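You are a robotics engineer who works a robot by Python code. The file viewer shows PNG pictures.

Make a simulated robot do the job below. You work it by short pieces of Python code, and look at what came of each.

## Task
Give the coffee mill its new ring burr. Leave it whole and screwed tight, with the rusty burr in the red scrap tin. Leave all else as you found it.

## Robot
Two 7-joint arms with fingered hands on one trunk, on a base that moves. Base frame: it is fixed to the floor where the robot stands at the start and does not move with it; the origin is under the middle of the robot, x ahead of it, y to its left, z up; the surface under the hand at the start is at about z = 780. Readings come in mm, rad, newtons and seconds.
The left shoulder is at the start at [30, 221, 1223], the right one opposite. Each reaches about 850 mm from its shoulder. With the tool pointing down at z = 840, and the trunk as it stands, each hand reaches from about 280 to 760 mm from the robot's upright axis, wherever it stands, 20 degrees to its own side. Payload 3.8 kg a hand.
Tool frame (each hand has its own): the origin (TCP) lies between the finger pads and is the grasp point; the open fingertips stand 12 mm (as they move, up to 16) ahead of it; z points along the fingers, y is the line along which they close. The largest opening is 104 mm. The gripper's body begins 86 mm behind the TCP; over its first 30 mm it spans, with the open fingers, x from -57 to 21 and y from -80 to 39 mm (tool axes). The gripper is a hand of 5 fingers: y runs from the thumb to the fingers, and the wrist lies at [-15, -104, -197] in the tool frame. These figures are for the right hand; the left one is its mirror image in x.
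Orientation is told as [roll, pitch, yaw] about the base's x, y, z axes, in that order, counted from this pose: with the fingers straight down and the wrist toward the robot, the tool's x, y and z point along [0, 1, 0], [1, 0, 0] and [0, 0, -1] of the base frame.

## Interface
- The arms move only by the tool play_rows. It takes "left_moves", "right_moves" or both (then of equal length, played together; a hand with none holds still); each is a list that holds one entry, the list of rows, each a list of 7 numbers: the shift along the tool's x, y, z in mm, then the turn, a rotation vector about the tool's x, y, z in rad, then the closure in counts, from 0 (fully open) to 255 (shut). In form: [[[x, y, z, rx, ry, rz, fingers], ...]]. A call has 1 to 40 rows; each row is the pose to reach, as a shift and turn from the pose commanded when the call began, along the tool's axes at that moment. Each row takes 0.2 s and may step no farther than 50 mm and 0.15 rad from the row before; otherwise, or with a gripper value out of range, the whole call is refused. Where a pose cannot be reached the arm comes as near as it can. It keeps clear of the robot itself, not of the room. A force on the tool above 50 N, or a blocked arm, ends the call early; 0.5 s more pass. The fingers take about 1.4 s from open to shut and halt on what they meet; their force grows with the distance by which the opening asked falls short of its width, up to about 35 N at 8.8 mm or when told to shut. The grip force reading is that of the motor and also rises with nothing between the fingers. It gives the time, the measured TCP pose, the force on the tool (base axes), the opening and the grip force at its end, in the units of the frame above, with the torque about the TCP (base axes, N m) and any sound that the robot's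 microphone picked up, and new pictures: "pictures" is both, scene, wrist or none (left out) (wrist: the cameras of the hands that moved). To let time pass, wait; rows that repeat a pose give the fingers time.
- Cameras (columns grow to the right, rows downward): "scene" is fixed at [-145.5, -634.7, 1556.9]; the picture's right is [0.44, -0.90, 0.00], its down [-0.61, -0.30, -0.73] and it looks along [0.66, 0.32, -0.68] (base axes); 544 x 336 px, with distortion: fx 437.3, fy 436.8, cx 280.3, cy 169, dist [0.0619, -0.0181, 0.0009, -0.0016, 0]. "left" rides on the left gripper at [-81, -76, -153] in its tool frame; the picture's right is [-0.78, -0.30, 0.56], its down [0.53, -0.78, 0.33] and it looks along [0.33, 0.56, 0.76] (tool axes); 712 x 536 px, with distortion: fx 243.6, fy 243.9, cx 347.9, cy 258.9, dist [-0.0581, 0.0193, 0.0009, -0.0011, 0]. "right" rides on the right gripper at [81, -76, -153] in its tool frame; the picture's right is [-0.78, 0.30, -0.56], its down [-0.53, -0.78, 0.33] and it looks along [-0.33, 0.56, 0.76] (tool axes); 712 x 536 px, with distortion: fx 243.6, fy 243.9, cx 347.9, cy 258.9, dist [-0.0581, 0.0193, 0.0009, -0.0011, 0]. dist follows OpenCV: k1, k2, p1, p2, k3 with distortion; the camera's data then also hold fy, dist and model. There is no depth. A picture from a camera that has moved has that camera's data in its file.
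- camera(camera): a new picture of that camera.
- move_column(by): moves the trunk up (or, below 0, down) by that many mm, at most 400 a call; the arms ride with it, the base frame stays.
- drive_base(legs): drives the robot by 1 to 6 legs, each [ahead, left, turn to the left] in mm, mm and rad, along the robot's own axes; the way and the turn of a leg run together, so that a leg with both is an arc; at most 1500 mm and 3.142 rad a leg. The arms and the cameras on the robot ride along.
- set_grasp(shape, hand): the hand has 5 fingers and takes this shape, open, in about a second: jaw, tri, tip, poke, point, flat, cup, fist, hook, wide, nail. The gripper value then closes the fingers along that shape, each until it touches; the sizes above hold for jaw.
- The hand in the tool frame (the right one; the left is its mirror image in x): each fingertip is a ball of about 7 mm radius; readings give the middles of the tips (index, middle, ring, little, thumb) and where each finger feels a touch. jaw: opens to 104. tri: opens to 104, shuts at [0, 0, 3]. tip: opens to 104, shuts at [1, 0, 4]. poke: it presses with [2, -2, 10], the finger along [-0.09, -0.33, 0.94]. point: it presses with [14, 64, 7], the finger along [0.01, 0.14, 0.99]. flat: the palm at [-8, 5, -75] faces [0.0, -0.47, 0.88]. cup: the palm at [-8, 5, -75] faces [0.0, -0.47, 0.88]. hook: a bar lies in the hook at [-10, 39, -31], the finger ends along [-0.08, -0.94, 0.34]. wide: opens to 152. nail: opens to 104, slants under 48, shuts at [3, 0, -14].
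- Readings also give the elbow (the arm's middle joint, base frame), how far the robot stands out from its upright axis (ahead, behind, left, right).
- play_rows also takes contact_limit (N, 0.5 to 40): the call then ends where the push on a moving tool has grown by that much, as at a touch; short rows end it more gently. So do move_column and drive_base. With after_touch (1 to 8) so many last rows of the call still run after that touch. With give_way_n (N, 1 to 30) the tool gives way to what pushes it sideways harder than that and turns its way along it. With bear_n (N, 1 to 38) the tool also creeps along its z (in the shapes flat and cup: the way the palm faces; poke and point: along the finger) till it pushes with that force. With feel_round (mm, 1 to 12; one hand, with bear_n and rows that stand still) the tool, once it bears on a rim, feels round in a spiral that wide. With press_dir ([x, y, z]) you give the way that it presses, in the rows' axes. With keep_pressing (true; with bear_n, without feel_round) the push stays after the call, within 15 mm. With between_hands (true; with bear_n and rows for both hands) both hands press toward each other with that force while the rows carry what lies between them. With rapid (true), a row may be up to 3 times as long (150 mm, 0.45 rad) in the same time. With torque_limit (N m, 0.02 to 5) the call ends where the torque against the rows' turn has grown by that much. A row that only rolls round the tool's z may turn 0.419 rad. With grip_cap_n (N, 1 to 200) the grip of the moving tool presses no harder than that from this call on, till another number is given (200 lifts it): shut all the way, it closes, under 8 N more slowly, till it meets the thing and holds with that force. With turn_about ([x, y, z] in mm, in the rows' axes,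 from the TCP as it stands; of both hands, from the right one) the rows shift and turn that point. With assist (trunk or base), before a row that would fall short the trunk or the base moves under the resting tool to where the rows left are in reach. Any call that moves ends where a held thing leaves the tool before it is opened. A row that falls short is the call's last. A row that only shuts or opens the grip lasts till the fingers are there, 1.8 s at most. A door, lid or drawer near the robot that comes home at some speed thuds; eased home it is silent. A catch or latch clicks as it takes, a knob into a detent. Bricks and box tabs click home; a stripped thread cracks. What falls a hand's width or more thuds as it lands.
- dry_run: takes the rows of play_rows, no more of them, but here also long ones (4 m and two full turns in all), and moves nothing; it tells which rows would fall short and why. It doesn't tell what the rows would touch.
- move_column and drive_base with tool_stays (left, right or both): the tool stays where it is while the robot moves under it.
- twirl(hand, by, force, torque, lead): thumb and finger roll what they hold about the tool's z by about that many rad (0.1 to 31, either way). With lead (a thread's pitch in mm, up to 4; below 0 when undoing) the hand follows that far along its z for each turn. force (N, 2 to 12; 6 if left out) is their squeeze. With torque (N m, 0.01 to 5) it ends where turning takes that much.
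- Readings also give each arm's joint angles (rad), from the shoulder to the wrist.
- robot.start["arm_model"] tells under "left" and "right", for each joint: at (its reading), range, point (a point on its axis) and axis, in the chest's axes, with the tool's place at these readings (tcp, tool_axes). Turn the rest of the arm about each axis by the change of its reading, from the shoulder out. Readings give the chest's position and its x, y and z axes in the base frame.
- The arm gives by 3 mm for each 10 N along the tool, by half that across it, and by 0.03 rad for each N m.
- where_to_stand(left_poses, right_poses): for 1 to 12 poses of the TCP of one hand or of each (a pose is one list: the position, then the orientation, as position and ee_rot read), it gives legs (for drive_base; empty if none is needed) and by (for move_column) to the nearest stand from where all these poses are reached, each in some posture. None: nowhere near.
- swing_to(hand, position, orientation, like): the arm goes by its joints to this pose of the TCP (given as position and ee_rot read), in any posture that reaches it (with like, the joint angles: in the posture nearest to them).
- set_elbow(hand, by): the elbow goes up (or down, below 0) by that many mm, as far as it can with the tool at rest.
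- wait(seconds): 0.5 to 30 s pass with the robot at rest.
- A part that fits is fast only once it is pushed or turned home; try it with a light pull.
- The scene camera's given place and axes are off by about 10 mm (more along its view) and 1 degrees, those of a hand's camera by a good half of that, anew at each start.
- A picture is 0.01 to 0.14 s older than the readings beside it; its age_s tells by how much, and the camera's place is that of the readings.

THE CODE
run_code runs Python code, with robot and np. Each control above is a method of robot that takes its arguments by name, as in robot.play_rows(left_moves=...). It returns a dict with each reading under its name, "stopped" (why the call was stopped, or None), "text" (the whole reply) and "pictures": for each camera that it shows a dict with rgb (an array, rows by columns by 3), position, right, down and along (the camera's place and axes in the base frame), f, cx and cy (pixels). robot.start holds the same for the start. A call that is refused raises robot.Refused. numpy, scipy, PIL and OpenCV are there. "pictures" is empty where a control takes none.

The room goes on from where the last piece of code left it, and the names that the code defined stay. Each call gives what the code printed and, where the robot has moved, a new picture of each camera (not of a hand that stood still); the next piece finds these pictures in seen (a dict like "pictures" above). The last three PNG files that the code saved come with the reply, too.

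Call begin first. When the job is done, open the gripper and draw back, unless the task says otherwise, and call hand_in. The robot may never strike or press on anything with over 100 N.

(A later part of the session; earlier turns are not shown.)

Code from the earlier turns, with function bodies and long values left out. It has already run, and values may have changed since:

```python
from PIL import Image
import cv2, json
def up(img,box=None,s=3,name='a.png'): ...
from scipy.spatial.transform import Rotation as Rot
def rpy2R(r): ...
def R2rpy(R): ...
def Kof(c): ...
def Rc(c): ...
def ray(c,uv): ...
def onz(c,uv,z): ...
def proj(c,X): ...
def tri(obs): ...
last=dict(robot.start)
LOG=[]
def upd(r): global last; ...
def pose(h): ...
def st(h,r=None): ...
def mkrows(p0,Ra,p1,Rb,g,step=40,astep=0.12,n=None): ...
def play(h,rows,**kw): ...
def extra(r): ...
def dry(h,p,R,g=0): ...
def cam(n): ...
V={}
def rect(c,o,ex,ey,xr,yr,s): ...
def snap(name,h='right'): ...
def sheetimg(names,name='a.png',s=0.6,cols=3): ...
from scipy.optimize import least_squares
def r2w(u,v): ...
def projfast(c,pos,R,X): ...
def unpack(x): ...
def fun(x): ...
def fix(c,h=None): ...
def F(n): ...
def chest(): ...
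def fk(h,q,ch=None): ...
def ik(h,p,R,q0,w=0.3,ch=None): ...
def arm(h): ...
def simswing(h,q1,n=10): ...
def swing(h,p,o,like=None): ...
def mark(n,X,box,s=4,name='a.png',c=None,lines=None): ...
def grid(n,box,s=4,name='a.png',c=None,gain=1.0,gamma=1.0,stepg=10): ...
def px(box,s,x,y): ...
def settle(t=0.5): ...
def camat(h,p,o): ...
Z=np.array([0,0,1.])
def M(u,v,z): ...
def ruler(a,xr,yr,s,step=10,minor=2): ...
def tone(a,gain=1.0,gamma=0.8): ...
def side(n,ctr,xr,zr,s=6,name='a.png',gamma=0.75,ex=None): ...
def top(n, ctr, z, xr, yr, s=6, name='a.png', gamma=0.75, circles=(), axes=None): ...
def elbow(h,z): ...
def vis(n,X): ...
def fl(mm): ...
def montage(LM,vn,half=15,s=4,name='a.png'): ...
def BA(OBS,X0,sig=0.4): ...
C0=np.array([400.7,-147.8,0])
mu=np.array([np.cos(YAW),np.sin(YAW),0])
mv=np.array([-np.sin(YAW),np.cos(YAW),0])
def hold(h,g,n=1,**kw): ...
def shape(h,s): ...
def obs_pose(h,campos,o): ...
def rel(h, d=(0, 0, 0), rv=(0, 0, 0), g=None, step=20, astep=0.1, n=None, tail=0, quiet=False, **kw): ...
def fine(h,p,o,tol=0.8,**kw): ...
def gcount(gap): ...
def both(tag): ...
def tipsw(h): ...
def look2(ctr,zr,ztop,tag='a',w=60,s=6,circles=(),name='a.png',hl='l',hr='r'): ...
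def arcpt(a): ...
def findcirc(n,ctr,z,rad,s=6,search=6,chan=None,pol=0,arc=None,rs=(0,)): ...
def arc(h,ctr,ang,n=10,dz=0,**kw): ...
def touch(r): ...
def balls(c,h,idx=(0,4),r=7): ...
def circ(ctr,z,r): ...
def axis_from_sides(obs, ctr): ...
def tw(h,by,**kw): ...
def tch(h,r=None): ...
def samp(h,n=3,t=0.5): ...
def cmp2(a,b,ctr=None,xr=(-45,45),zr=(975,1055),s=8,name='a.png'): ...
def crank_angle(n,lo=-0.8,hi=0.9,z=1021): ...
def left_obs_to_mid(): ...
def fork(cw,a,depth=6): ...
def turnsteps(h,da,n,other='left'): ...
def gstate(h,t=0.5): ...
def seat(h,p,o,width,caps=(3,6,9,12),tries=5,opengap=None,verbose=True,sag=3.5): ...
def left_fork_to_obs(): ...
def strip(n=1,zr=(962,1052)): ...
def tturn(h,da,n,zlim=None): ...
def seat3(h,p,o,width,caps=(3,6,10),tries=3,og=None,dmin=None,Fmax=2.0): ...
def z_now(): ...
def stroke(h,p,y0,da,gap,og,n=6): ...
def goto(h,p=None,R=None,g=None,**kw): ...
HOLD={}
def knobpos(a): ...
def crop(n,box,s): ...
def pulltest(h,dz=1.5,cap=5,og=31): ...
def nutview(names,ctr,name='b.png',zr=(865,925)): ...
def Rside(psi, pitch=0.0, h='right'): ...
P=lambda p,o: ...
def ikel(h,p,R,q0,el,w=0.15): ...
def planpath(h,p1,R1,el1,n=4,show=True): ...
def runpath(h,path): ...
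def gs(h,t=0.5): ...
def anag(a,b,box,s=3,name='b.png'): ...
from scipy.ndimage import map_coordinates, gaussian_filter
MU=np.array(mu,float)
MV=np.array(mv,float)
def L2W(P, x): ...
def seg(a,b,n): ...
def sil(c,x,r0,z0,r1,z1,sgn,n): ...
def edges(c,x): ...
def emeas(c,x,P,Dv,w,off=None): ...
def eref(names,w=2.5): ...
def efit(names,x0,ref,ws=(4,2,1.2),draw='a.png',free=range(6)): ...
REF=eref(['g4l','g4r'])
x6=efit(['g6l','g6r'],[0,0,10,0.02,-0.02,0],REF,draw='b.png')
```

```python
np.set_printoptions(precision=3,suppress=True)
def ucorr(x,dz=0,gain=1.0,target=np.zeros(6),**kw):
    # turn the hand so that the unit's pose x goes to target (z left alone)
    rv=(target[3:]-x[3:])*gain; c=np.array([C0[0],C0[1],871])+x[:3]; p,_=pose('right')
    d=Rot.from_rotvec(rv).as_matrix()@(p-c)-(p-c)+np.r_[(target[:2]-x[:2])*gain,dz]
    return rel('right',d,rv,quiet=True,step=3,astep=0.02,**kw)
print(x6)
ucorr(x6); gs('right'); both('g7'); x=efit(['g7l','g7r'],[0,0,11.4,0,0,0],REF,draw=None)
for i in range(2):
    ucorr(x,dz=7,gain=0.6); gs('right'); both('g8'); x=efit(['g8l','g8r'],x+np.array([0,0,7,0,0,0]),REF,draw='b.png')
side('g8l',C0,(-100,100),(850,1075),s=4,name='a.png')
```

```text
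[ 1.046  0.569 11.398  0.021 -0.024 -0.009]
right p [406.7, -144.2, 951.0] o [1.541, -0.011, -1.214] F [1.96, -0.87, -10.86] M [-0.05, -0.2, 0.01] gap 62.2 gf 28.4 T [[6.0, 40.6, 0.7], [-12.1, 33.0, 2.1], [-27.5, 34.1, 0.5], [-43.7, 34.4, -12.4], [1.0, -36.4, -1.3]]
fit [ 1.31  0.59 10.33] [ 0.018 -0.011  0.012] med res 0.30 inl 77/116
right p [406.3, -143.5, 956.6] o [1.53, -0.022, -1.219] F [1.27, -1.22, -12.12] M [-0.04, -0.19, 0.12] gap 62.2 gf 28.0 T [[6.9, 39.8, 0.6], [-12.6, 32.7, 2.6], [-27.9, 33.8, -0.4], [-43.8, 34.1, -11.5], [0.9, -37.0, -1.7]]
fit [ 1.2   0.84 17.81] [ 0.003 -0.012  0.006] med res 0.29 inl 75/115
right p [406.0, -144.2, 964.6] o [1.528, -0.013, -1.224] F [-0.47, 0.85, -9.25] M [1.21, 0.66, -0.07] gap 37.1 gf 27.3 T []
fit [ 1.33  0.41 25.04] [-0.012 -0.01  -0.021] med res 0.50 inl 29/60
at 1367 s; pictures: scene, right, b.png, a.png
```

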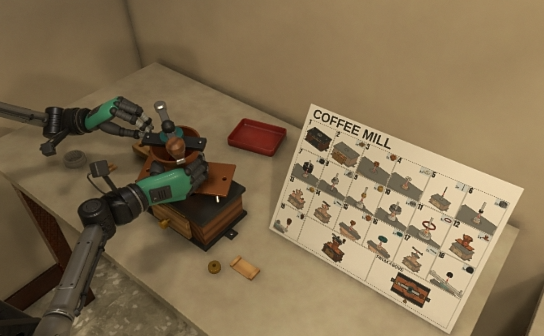

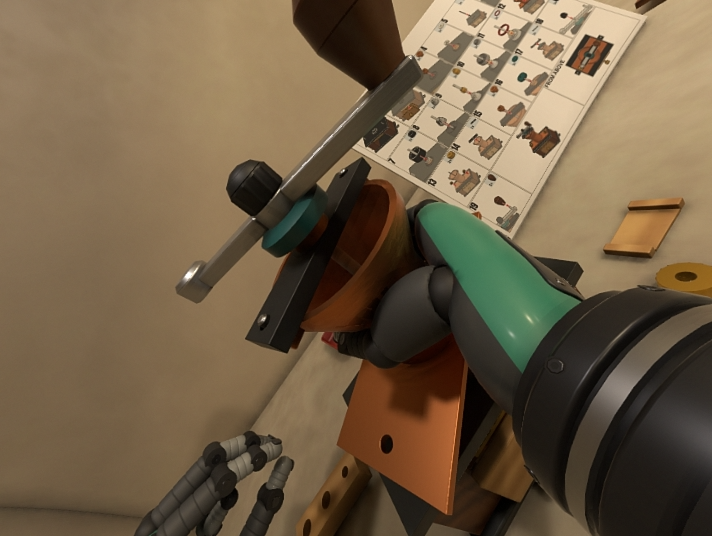

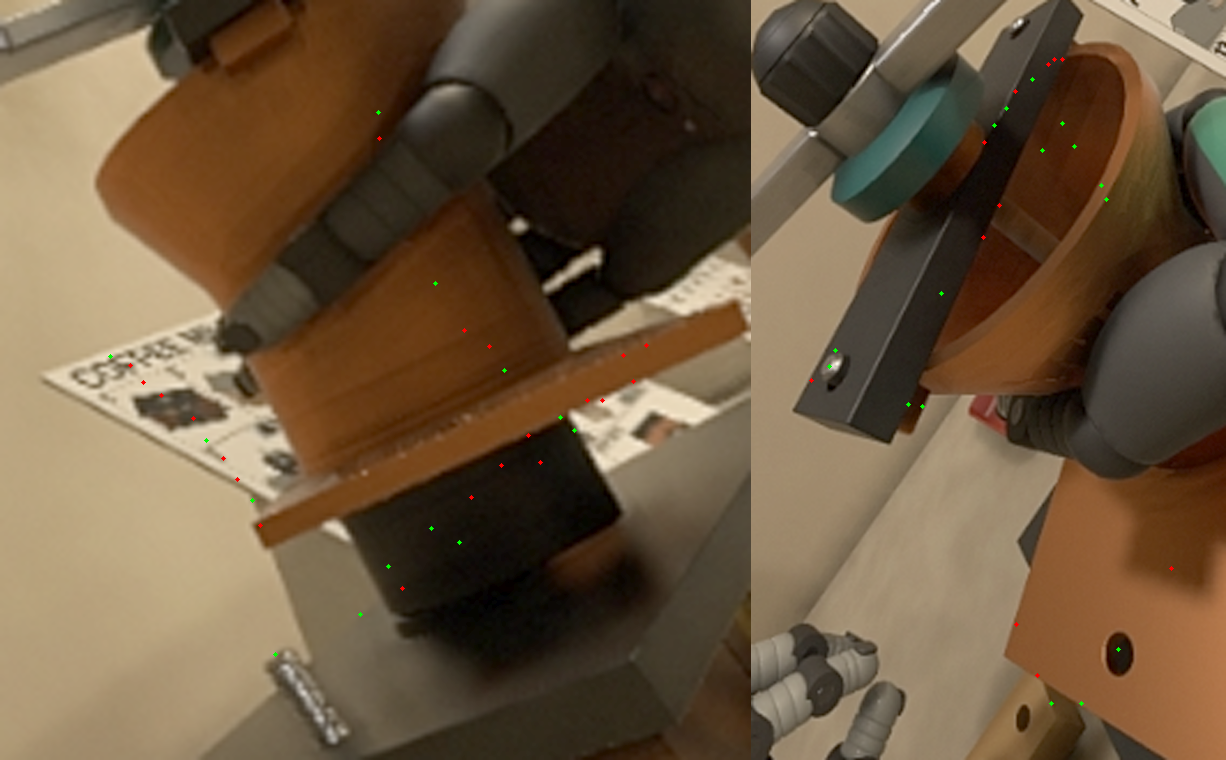

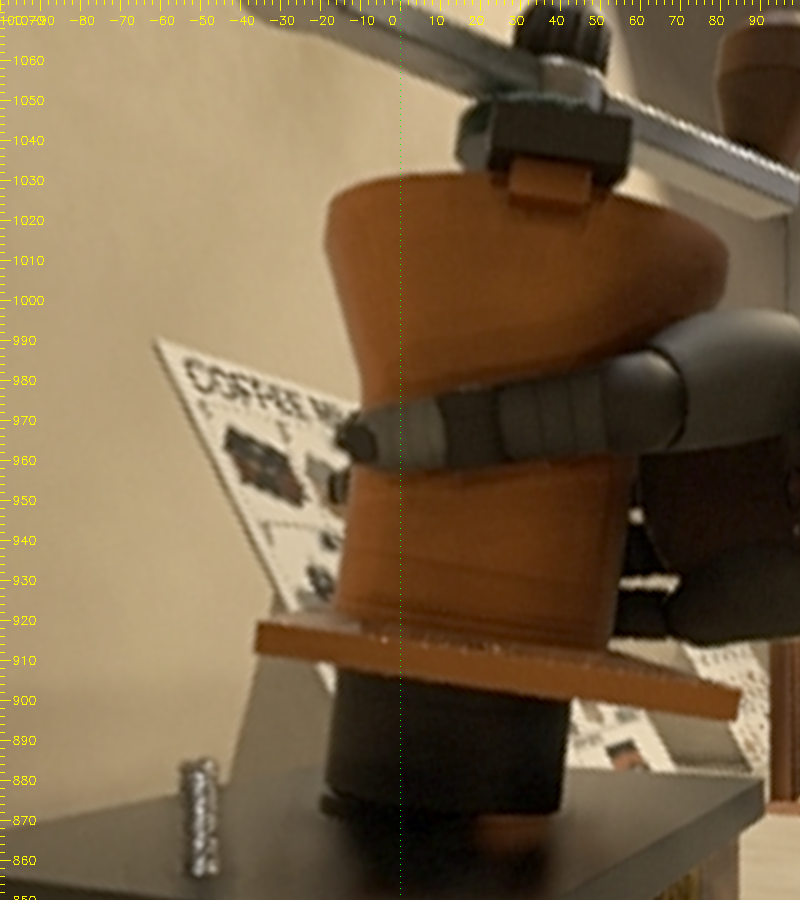

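```python
print(LOG[-1])
gs('right',1.0); print(last['right_fingertips']); both('h0')
r=robot.camera(camera='scene'); V['h0s']=r['pictures']['scene']
grid('h0l',(340,40,620,340),s=4,name='a.png',gamma=0.6)
grid('h0r',(150,0,620,536),s=2,name='b.png',gamma=0.7,stepg=20)
grid('h0s',(120,80,280,260),s=5,name='c.png',gamma=0.7)
```

```text
time_s: 1365.8
left_position: [464.6, 11.0, 921.8]
left_ee_rot: [-0.002, -1.098, -1.195]
left_ft_force: [0.1, -0.5, 0.4]
left_moment: [0.0, 0.0, 0.0]
left_finger_gap: 4.1
left_grip_force: 0.1
left_shape: tri
left_fingertips: [[-9.5, 10.2, 4.3], [9.2, 10.2, 3.9], [23.5, -7.8, -54.1], [37.5, -8.4, -61.8], [-0.6, -10.8, 3.5]]
left_joint angles: [1.0, 0.435, -1.789, 0.829, 0.648, 1.086, 0.586]
left_elbow: [161.7, 316.4, 1133.7]
right_position: [409.7, -142.3, 966.9]
right_ee_rot: [1.539, -0.019, -1.227]
right_ft_force: [4.9, 1.8, -7.5]
right_moment: [0.54, -0.27, -0.26]
right_finger_gap: 43.0
right_grip_force: 27.8
right_shape: jaw
right_fingertips: [[4.7, 33.7, 2.7], [-11.6, 28.2, 3.2], [-27.9, 33.2, -0.2], [-42.6, 38.7, -13.1], [0.2, -24.0, 0.6]]
right_joint angles: [-0.197, 0.199, -0.473, 1.796, 1.6, 0.805, 0.04]
right_elbow: [-103.5, -267.8, 1007.7]
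right joints allow a turn about the tool's z of: [1.047, -3.84]
trunk travel left (down, up): [-366.0, 91.0]
robot x, y, heading: [-79.4, -0.0, 0.002]
stands out: [586.0, 361.0, 387.0, 331.0]
chest position: [-100.3, -0.5, 1295.5]
chest axes: [[0.9997, 0.0004, -0.0253], [-0.0004, 1.0, 0.0002], [0.0253, -0.0002, 0.9997]]
right p [405.9, -143.9, 964.2] o [1.528, -0.015, -1.227] F [1.02, -0.32, -11.31] M [1.03, 0.03, -0.03] gap 37.7 gf 28.0 T []
[[4.0, 27.3, 2.6], [-10.7, 20.2, 4.3], [-26.3, 30.7, -0.2], [-40.6, 39.8, -13.4], [-2.3, -26.2, 1.0]]
at 1368 s; pictures: scene, a.png, b.png, c.png
```

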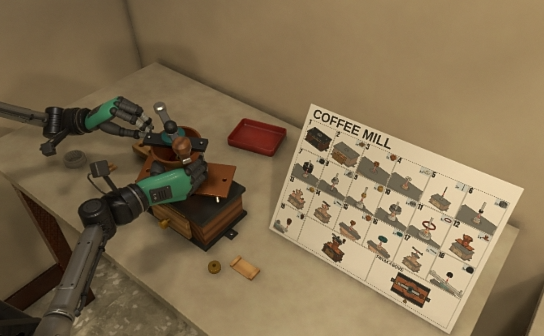

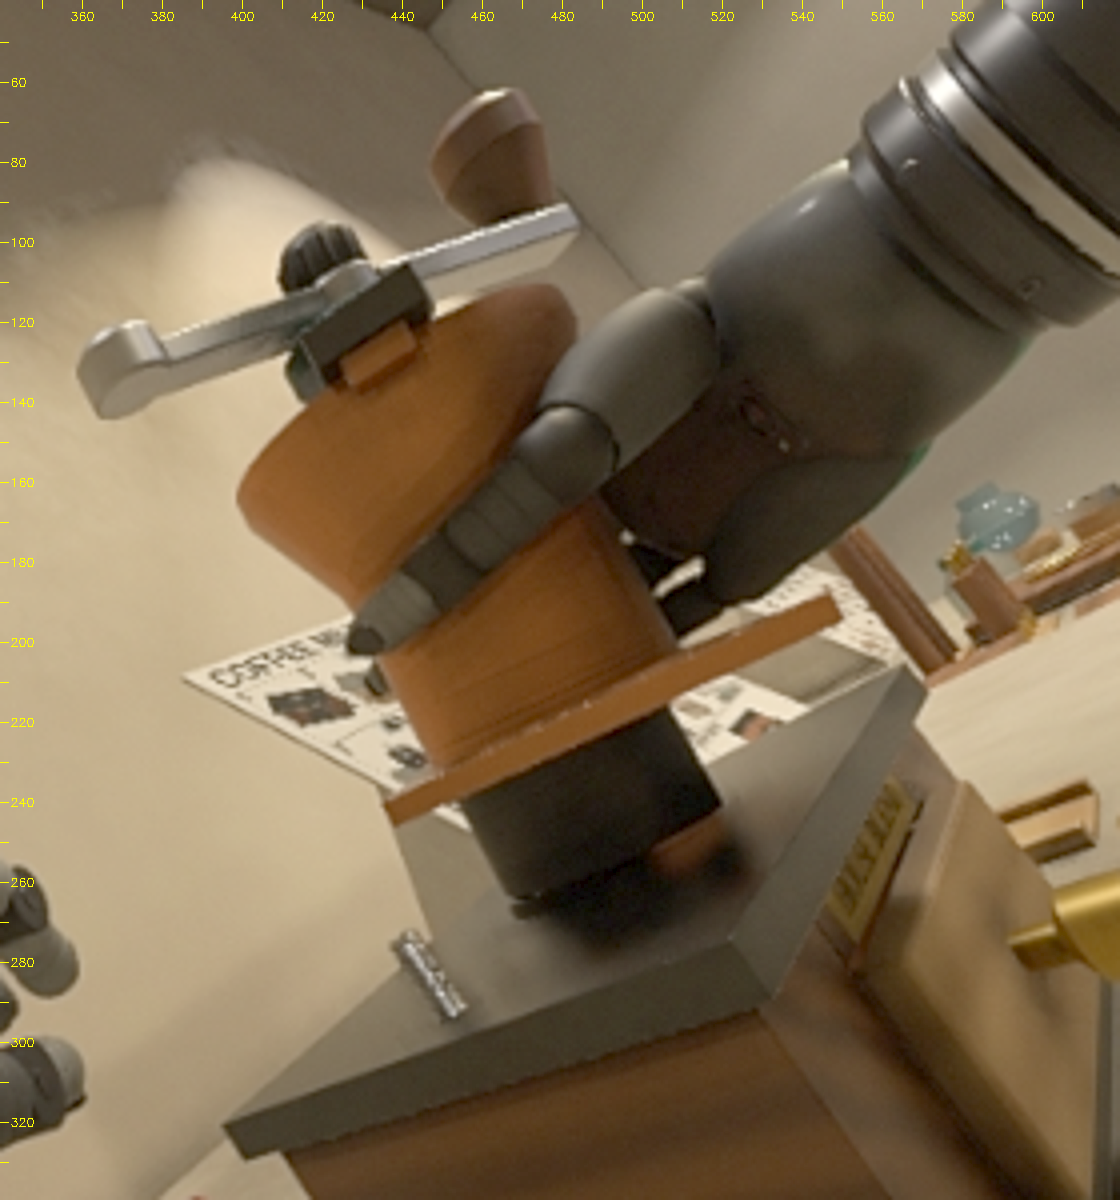

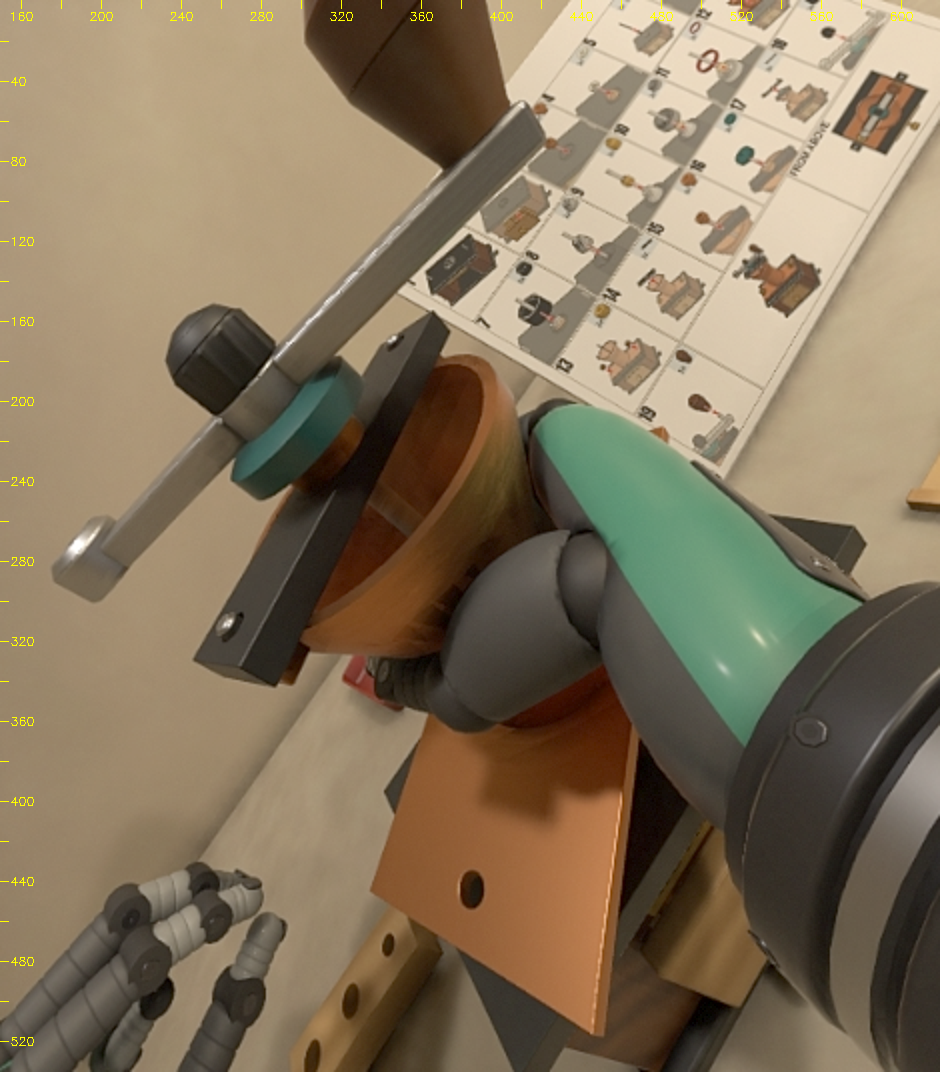

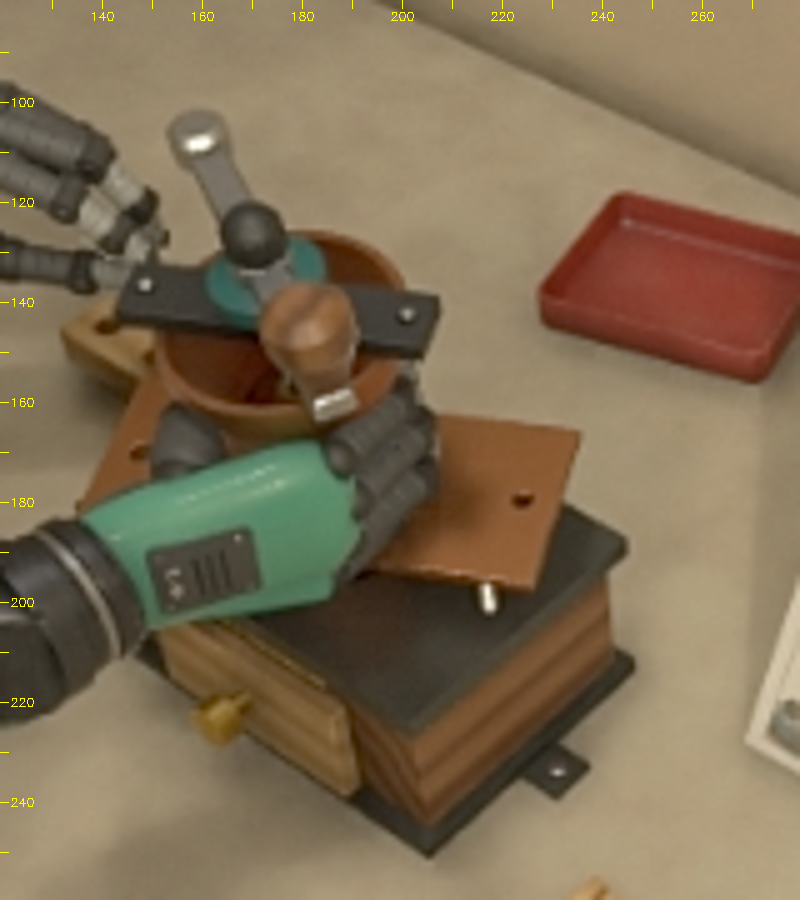

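```python
SH={'left':np.array([1.55,-2.94]),'right':np.array([1.07,4.26])}
def pfit(obs,x0):
    def f(x): return np.concatenate([proj(F(n),L2W(P,x))+SH[V[n]['hand']]-(np.array(uv)-0.5) for n,P,uv in obs])
    s=least_squares(f,x0,loss='soft_l1',x_scale=[1,1,1,.01,.01,.01]); print(s.x,s.fun.reshape(-1,2).round(1).tolist()); return s.x
obs=[('h0l',[41.5,100,877],(436.2,239.2)),('h0l',[41.5,100,871],(439.2,246.2)),('h0l',[-41.5,100,877],(547,188)),('h0l',[-41.5,100,871],(550,195.5)),
('h0l',[12,62,986],(414.2,123.7)),('h0l',[-12,62,986],(442.5,106.7)),('h0l',[-12,62,976],(448.2,118.2)),('h0l',[12,62,976],(420,135.5)),
('h0r',[41.5,100,877],(335.5,444.5)),('h0r',[-41.5,100,877],(447.5,515)),('h0r',[0,85,877],(385.5,444)),('h0r',[12,62,986],(247.5,329.5)),('h0r',[-12,62,986],(271.5,339)),('h0r',[-12,62,976],(289,343)),('h0r',[-12,-62,986],(367,155.5)),('h0r',[-12,-62,976],(374.5,163))]
xh=pfit(obs,np.array([-10,0,35,0,-0.15,0.5]))
xh2=efit(['h0l','h0r'],xh,REF,ws=(3,2,1.2),draw='a.png')
ax=Rot.from_rotvec(xh[3:]).as_matrix()[:,2]; print('axis',ax)
for z in (840,871,941,1037): print(z,L2W([0,0,z],xh)-np.r_[C0[:2],0])
side('h0l',C0,(-70,70),(850,930),s=10,name='b.png',gamma=0.5)
```

```text
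[-15.151  -8.565  38.378  -0.006  -0.147   0.462] [[0.0, 1.3], [0.2, 0.8], [-0.1, 1.8], [0.9, 1.9], [3.6, -2.0], [-1.0, -1.2], [-1.7, -3.4], [2.5, -4.9], [0.9, 0.7], [-1.3, -0.3], [1.6, -0.1], [0.9, -0.1], [-2.8, -6.8], [-1.1, -0.1], [-0.4, 0.1], [1.5, 4.1]]
fit [-13.56  -6.08  37.89] [ 0.006 -0.138  0.476] med res 0.41 inl 61/107
axis [-0.143 -0.027  0.989]
840 [-10.727  -7.721 878.707]
871 [-15.151  -8.565 909.378]
941 [-25.14  -10.473 978.635]
1037 [ -38.84   -13.09  1073.617]
at 1368 s; pictures: a.png, b.png
```

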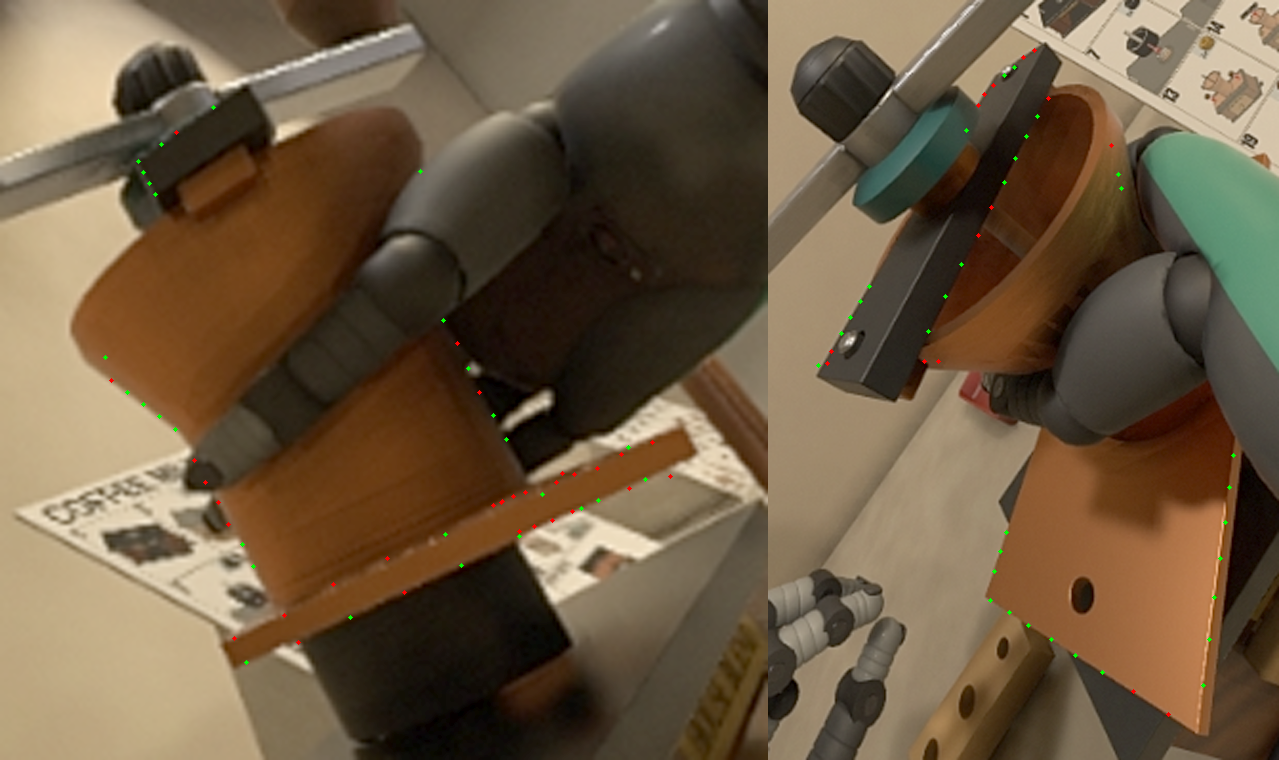

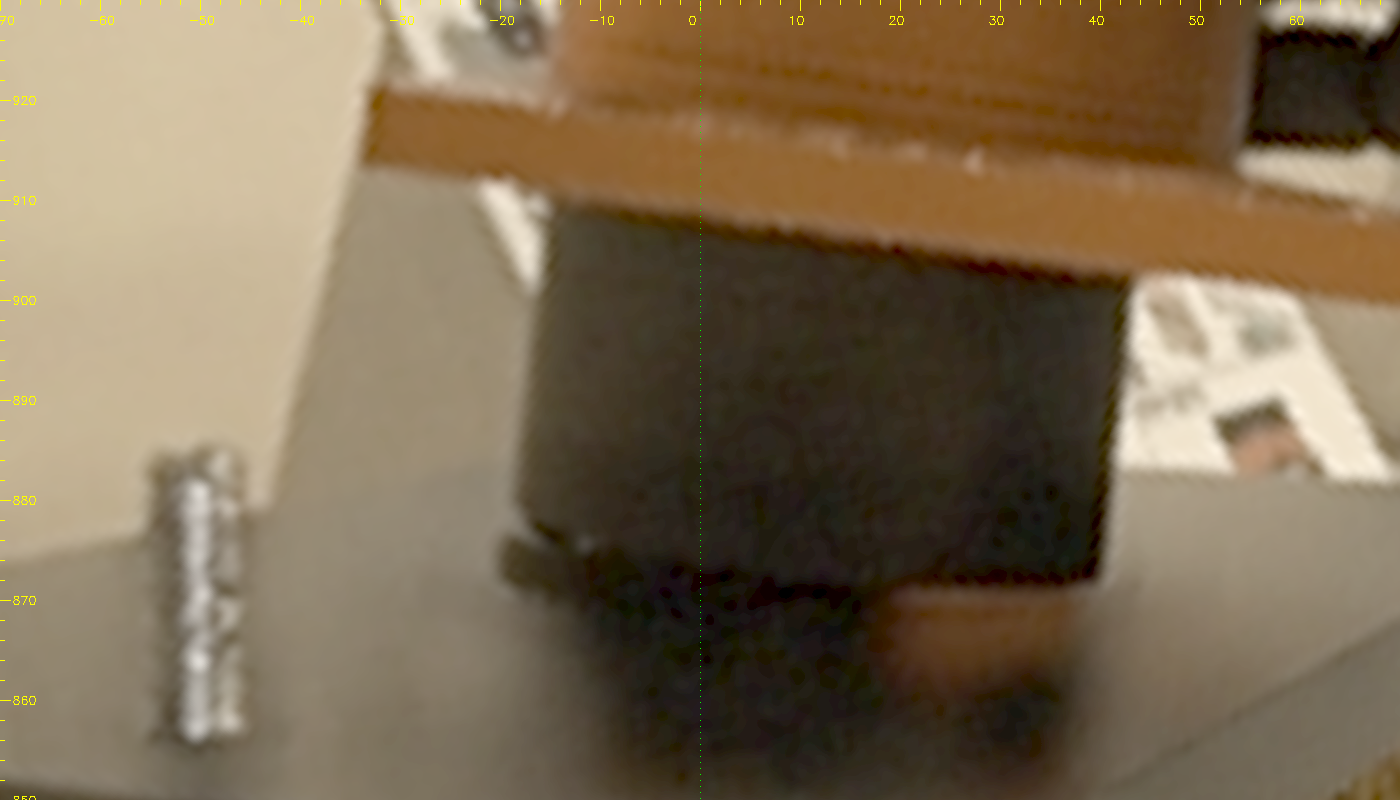

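```python
def setrel(x,n):  # unit pose in the hand, from a fit on picture n
    global UR,UT
    c=V[n]; Ru=Rot.from_rotvec(x[3:]).as_matrix(); UR=c['tR'].T@Ru; UT=c['tR'].T@(np.r_[C0[:2],871]+x[:3]-c['tp'])
def upred():
    p,R=pose('right'); return np.r_[p+R@UT-np.r_[C0[:2],871],Rot.from_matrix(R@UR).as_rotvec()]
def tiltof(x):
    ax=Rot.from_rotvec(x[3:]).as_matrix()[:,2]; v=np.cross(Z,ax); return v/np.linalg.norm(v)*np.arcsin(np.linalg.norm(v))
def umove(x,rv=(0,0,0),d=(0,0,0),zp=871,step=2,astep=0.015,**kw):
    c=L2W([0,0,zp],x); p,_=pose('right'); rv=np.array(rv,float)
    return rel('right',Rot.from_rotvec(rv).as_matrix()@(p-c)-(p-c)+np.array(d,float),rv,quiet=True,step=step,astep=astep,**kw)
xh=(xh+xh2)/2; setrel(xh,'h0r')
t=tiltof(xh); print(t)
ims=[side('h0l',C0,(-60,70),(855,935),s=5,name=None,gamma=0.5)]
for i in range(2):
    r=umove(upred(),-t/2,[1.8,1.0,0],zp=880,contact_limit=8); print(r['stopped']); gs('right'); both('h%d'%(i+1)); print(upred(),tiltof(upred()))
    ims.append(side('h%dl'%(i+1),C0,(-60,70),(855,935),s=5,name=None,gamma=0.5))
Image.fromarray(np.vstack(ims)).save('a.png')
anag('h0r','h2r',(160,0,480,536),2,'b.png')
```

```text
[ 0.033 -0.137  0.   ]
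stopped in row 1 (right hand): the force on the tool changed by as much as was asked; the commanded pose now lies on the row's line, as far along as the tool got
right p [406.7, -143.9, 964.8] o [1.53, -0.012, -1.226] F [1.04, 0.68, -11.06] M [0.21, -0.42, -0.01] gap 37.9 gf 28.0 T [[10.1, 33.7, -48.4], [-10.8, 18.7, 1.0], [-28.1, 26.9, -3.0], [-45.7, 34.4, -34.0], [-2.2, -33.7, -27.0]]
[-13.498  -7.148  38.68    0.003  -0.144   0.47 ] [ 0.036 -0.138  0.   ]
stopped in row 1 (right hand): the force on the tool changed by as much as was asked; the commanded pose now lies on the row's line, as far along as the tool got
right p [408.3, -143.4, 965.5] o [1.521, -0.019, -1.224] F [2.9, 0.96, -9.29] M [0.17, -0.49, 0.0] gap 36.1 gf 28.1 T [[9.0, 35.8, -43.8], [-11.4, 22.5, -2.2], [-28.8, 24.0, -2.2], [-44.4, 32.6, -37.3], [-3.2, -33.6, -22.7]]
[-12.212  -7.214  39.609  -0.005  -0.136   0.472] [ 0.027 -0.132  0.   ]
at 1371 s; pictures: scene, a.png, b.png
```

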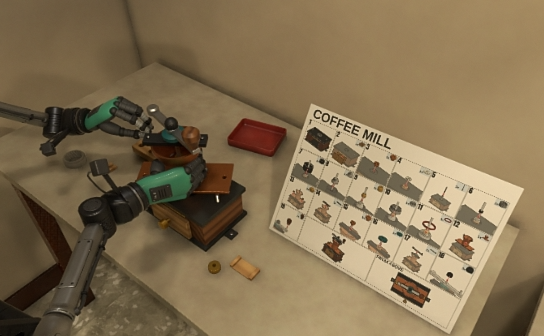

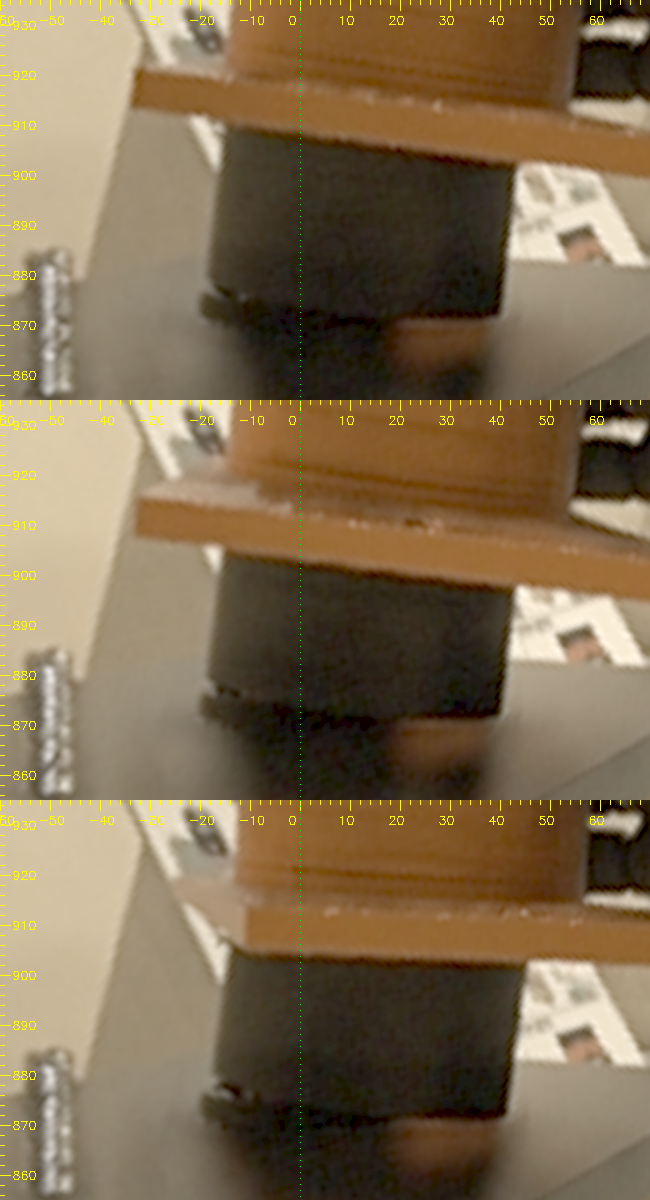

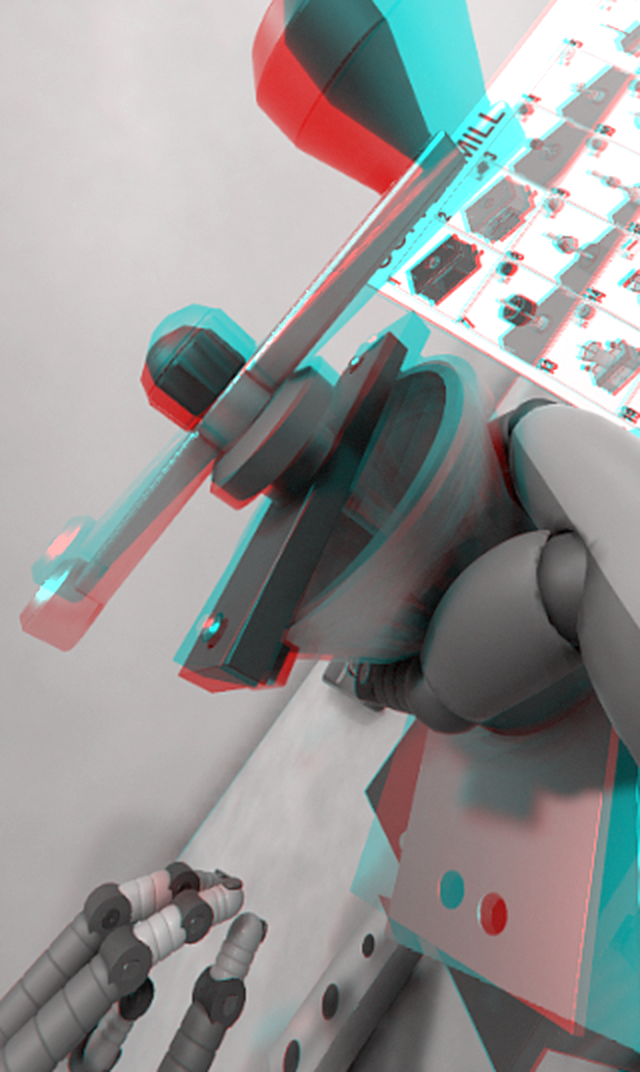

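```python
for i in range(6):
    r=settle(0.5); print(r['right_position'],r['right_ft_force'],r['right_mean force'],r['right_moment'],r['right_finger_gap'],tch('right'))
both('h3')
anag('h2r','h3r',(160,0,480,536),2,'b.png')
grid('h3l',(340,40,620,340),s=4,name='a.png',gamma=0.6)
grid('h3r',(150,0,620,536),s=2,name='c.png',gamma=0.7,stepg=20)
```

```text
[408.3, -143.4, 965.5] [3.7, 2.1, -9.6] [2.83, 0.74, -9.55] [0.17, -0.47, -0.03] 35.4 [[9.1, 35.2, -43.8], [-11.0, 22.3, -1.9], [-28.4, 23.9, -1.1], [-44.5, 32.7, -37.2], [-3.6, -34.2, -24.0]]
[407.9, -143.2, 967.0] [3.2, 0.4, -8.7] [3.07, 0.87, -9.41] [0.2, -0.5, 0.0] 35.7 [[9.0, 36.7, -43.7], [-10.6, 30.1, -14.2], [-28.3, 24.0, -2.1], [-44.8, 33.1, -37.2], [-3.0, -33.9, -22.9]]
[408.0, -143.2, 967.1] [2.7, 0.9, -8.6] [2.78, 0.87, -9.31] [0.16, -0.45, -0.01] 35.7 [[8.8, 35.9, -43.1], [-11.1, 30.9, -13.9], [-27.3, 23.1, -2.6], [-44.5, 33.9, -37.0], [-4.2, -33.9, -23.2]]
[408.1, -143.0, 967.4] [2.8, 1.4, -8.5] [3.29, 1.73, -8.76] [0.21, -0.49, -0.03] 35.7 [[9.4, 35.2, -43.7], [-10.3, 31.7, -13.9], [-27.7, 23.7, -1.7], [-44.1, 33.8, -37.6], [-5.0, -34.1, -22.8]]
[408.0, -143.0, 967.3] [2.8, 1.7, -8.6] [3.12, 1.06, -8.66] [0.23, -0.45, -0.03] 35.5 [[10.0, 35.2, -44.4], [-10.0, 30.6, -14.0], [-27.5, 24.5, -2.4], [-45.9, 33.9, -37.1], [-4.0, -34.2, -23.2]]
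[407.9, -143.2, 967.1] [2.5, 1.4, -8.6] [2.83, 1.47, -9.47] [0.18, -0.46, -0.02] 35.5 [[9.6, 36.2, -44.2], [-10.7, 31.9, -14.1], [-27.5, 24.5, -1.7], [-45.5, 32.8, -37.5], [-3.8, -34.1, -24.0]]
at 1374 s; pictures: scene, b.png, a.png, c.png
```

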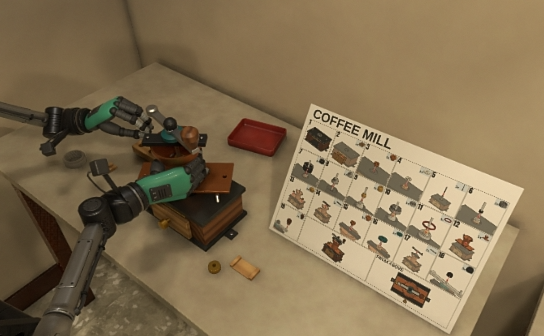

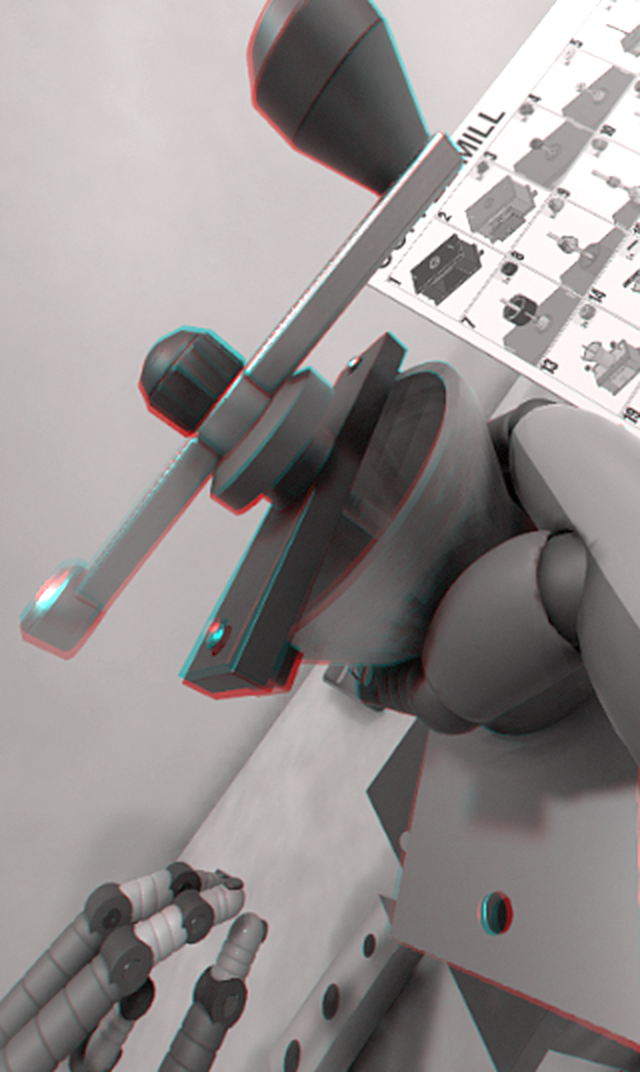

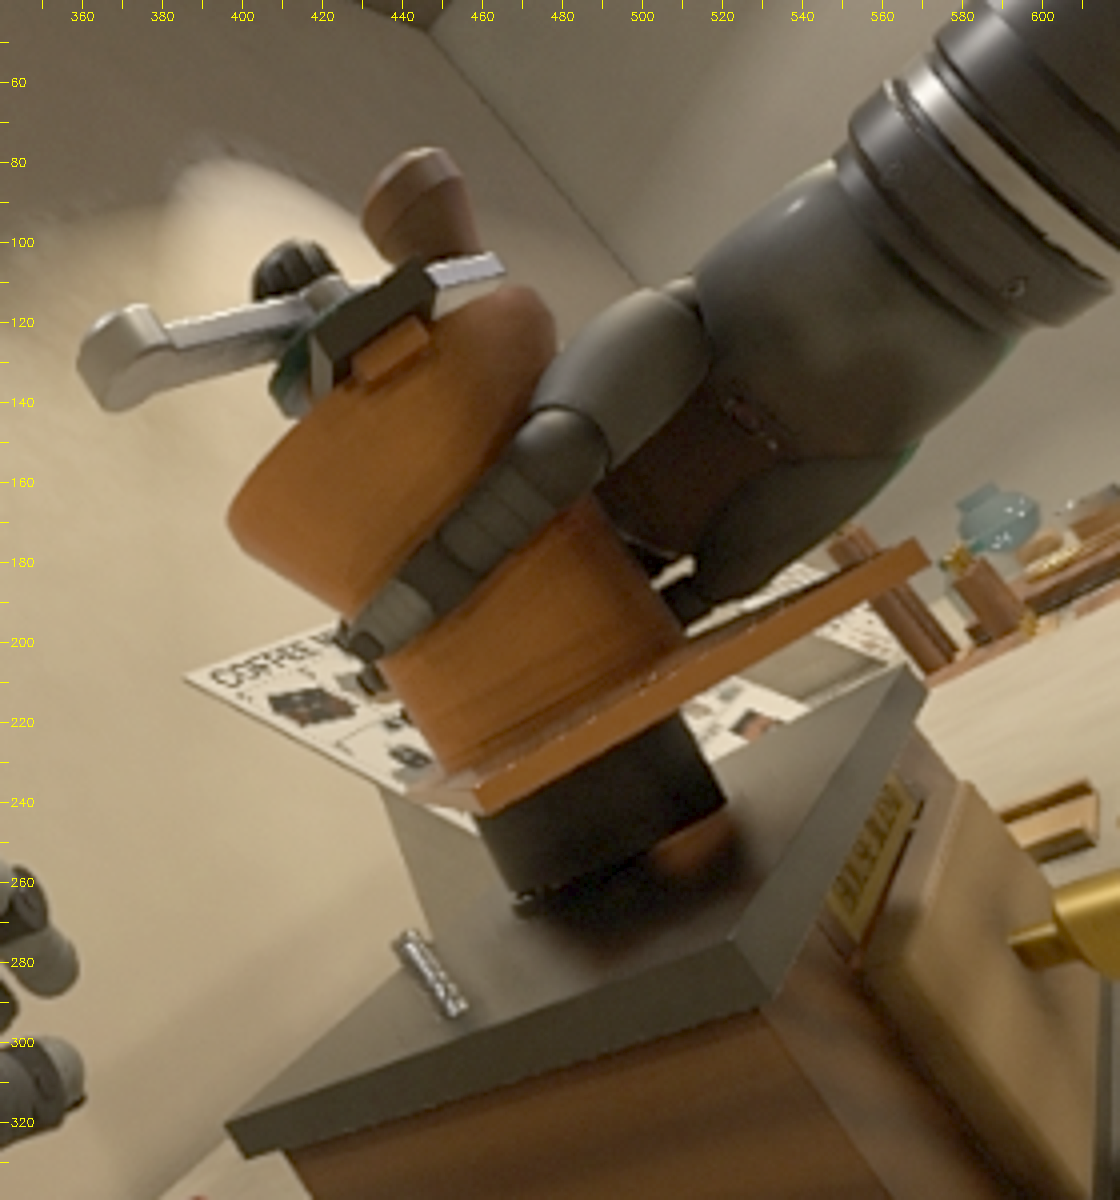

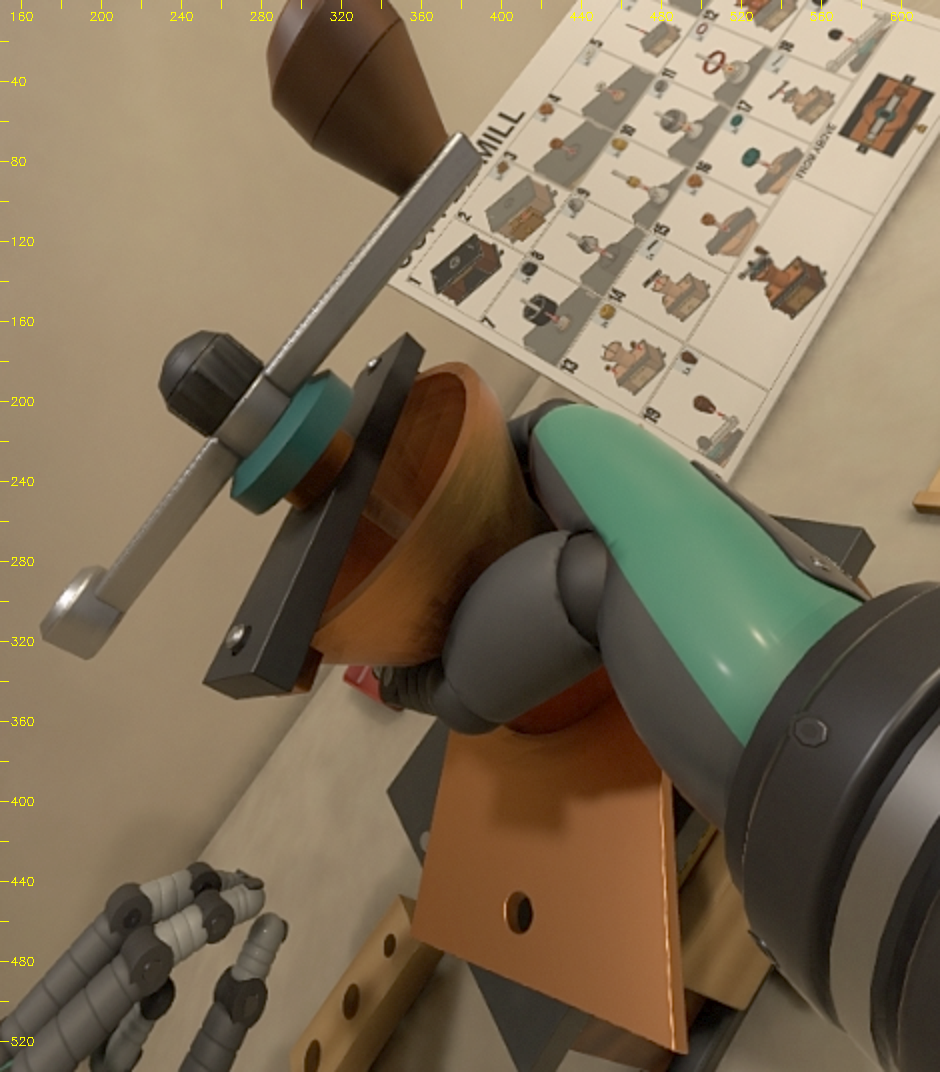

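```python
obs=[('h3l',[41.5,100,877],(460.2,236.5)),('h3l',[41.5,100,871],(463.5,243)),('h3l',[-41.5,100,877],(568.2,174.2)),('h3l',[-41.5,100,871],(572.5,180.7)),
('h3l',[12,62,986],(418.2,123.2)),('h3l',[-12,62,986],(444.5,103.2)),('h3l',[-12,62,976],(450,115.7)),('h3l',[12,62,976],(423,135)),
('h3r',[41.5,100,877],(356,465.5)),('h3r',[-41.5,100,877],(488,525)),('h3r',[0,85,877],(409,456)),('h3r',[12,62,986],(252,341)),('h3r',[-12,62,986],(270,348.5)),('h3r',[-12,62,976],(292,347.5)),('h3r',[-12,-62,986],(354.5,167)),('h3r',[-12,-62,976],(362,174.5))]
x3=pfit(obs,xh); print(tiltof(x3))
for z in (840,871,941,1037): print(z,L2W([0,0,z],x3)-np.r_[C0[:2],0])
grid('g4l',(380,80,600,340),s=4.5,name='a.png',gamma=0.6)
grid('g4r',(220,160,460,500),s=3.5,name='b.png',gamma=0.7)
```

```text
[-19.695  -7.949  37.314  -0.043  -0.041   0.586] [[-0.6, 2.7], [0.3, 2.8], [0.9, 1.4], [1.6, 2.2], [0.8, -1.1], [-2.5, 1.5], [-1.9, -2.2], [1.9, -4.3], [0.9, 1.1], [-2.4, 0.6], [1.2, -0.3], [-1.1, -0.2], [0.5, -12.2], [-0.6, -0.8], [-2.4, -1.7], [0.5, 0.7]]
[-0.029 -0.051  0.   ]
840 [-18.115  -8.835 877.367]
871 [-19.695  -7.949 908.314]
941 [-23.264  -5.948 978.195]
1037 [ -28.158   -3.204 1074.03 ]
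at 1374 s; pictures: a.png, b.png
```

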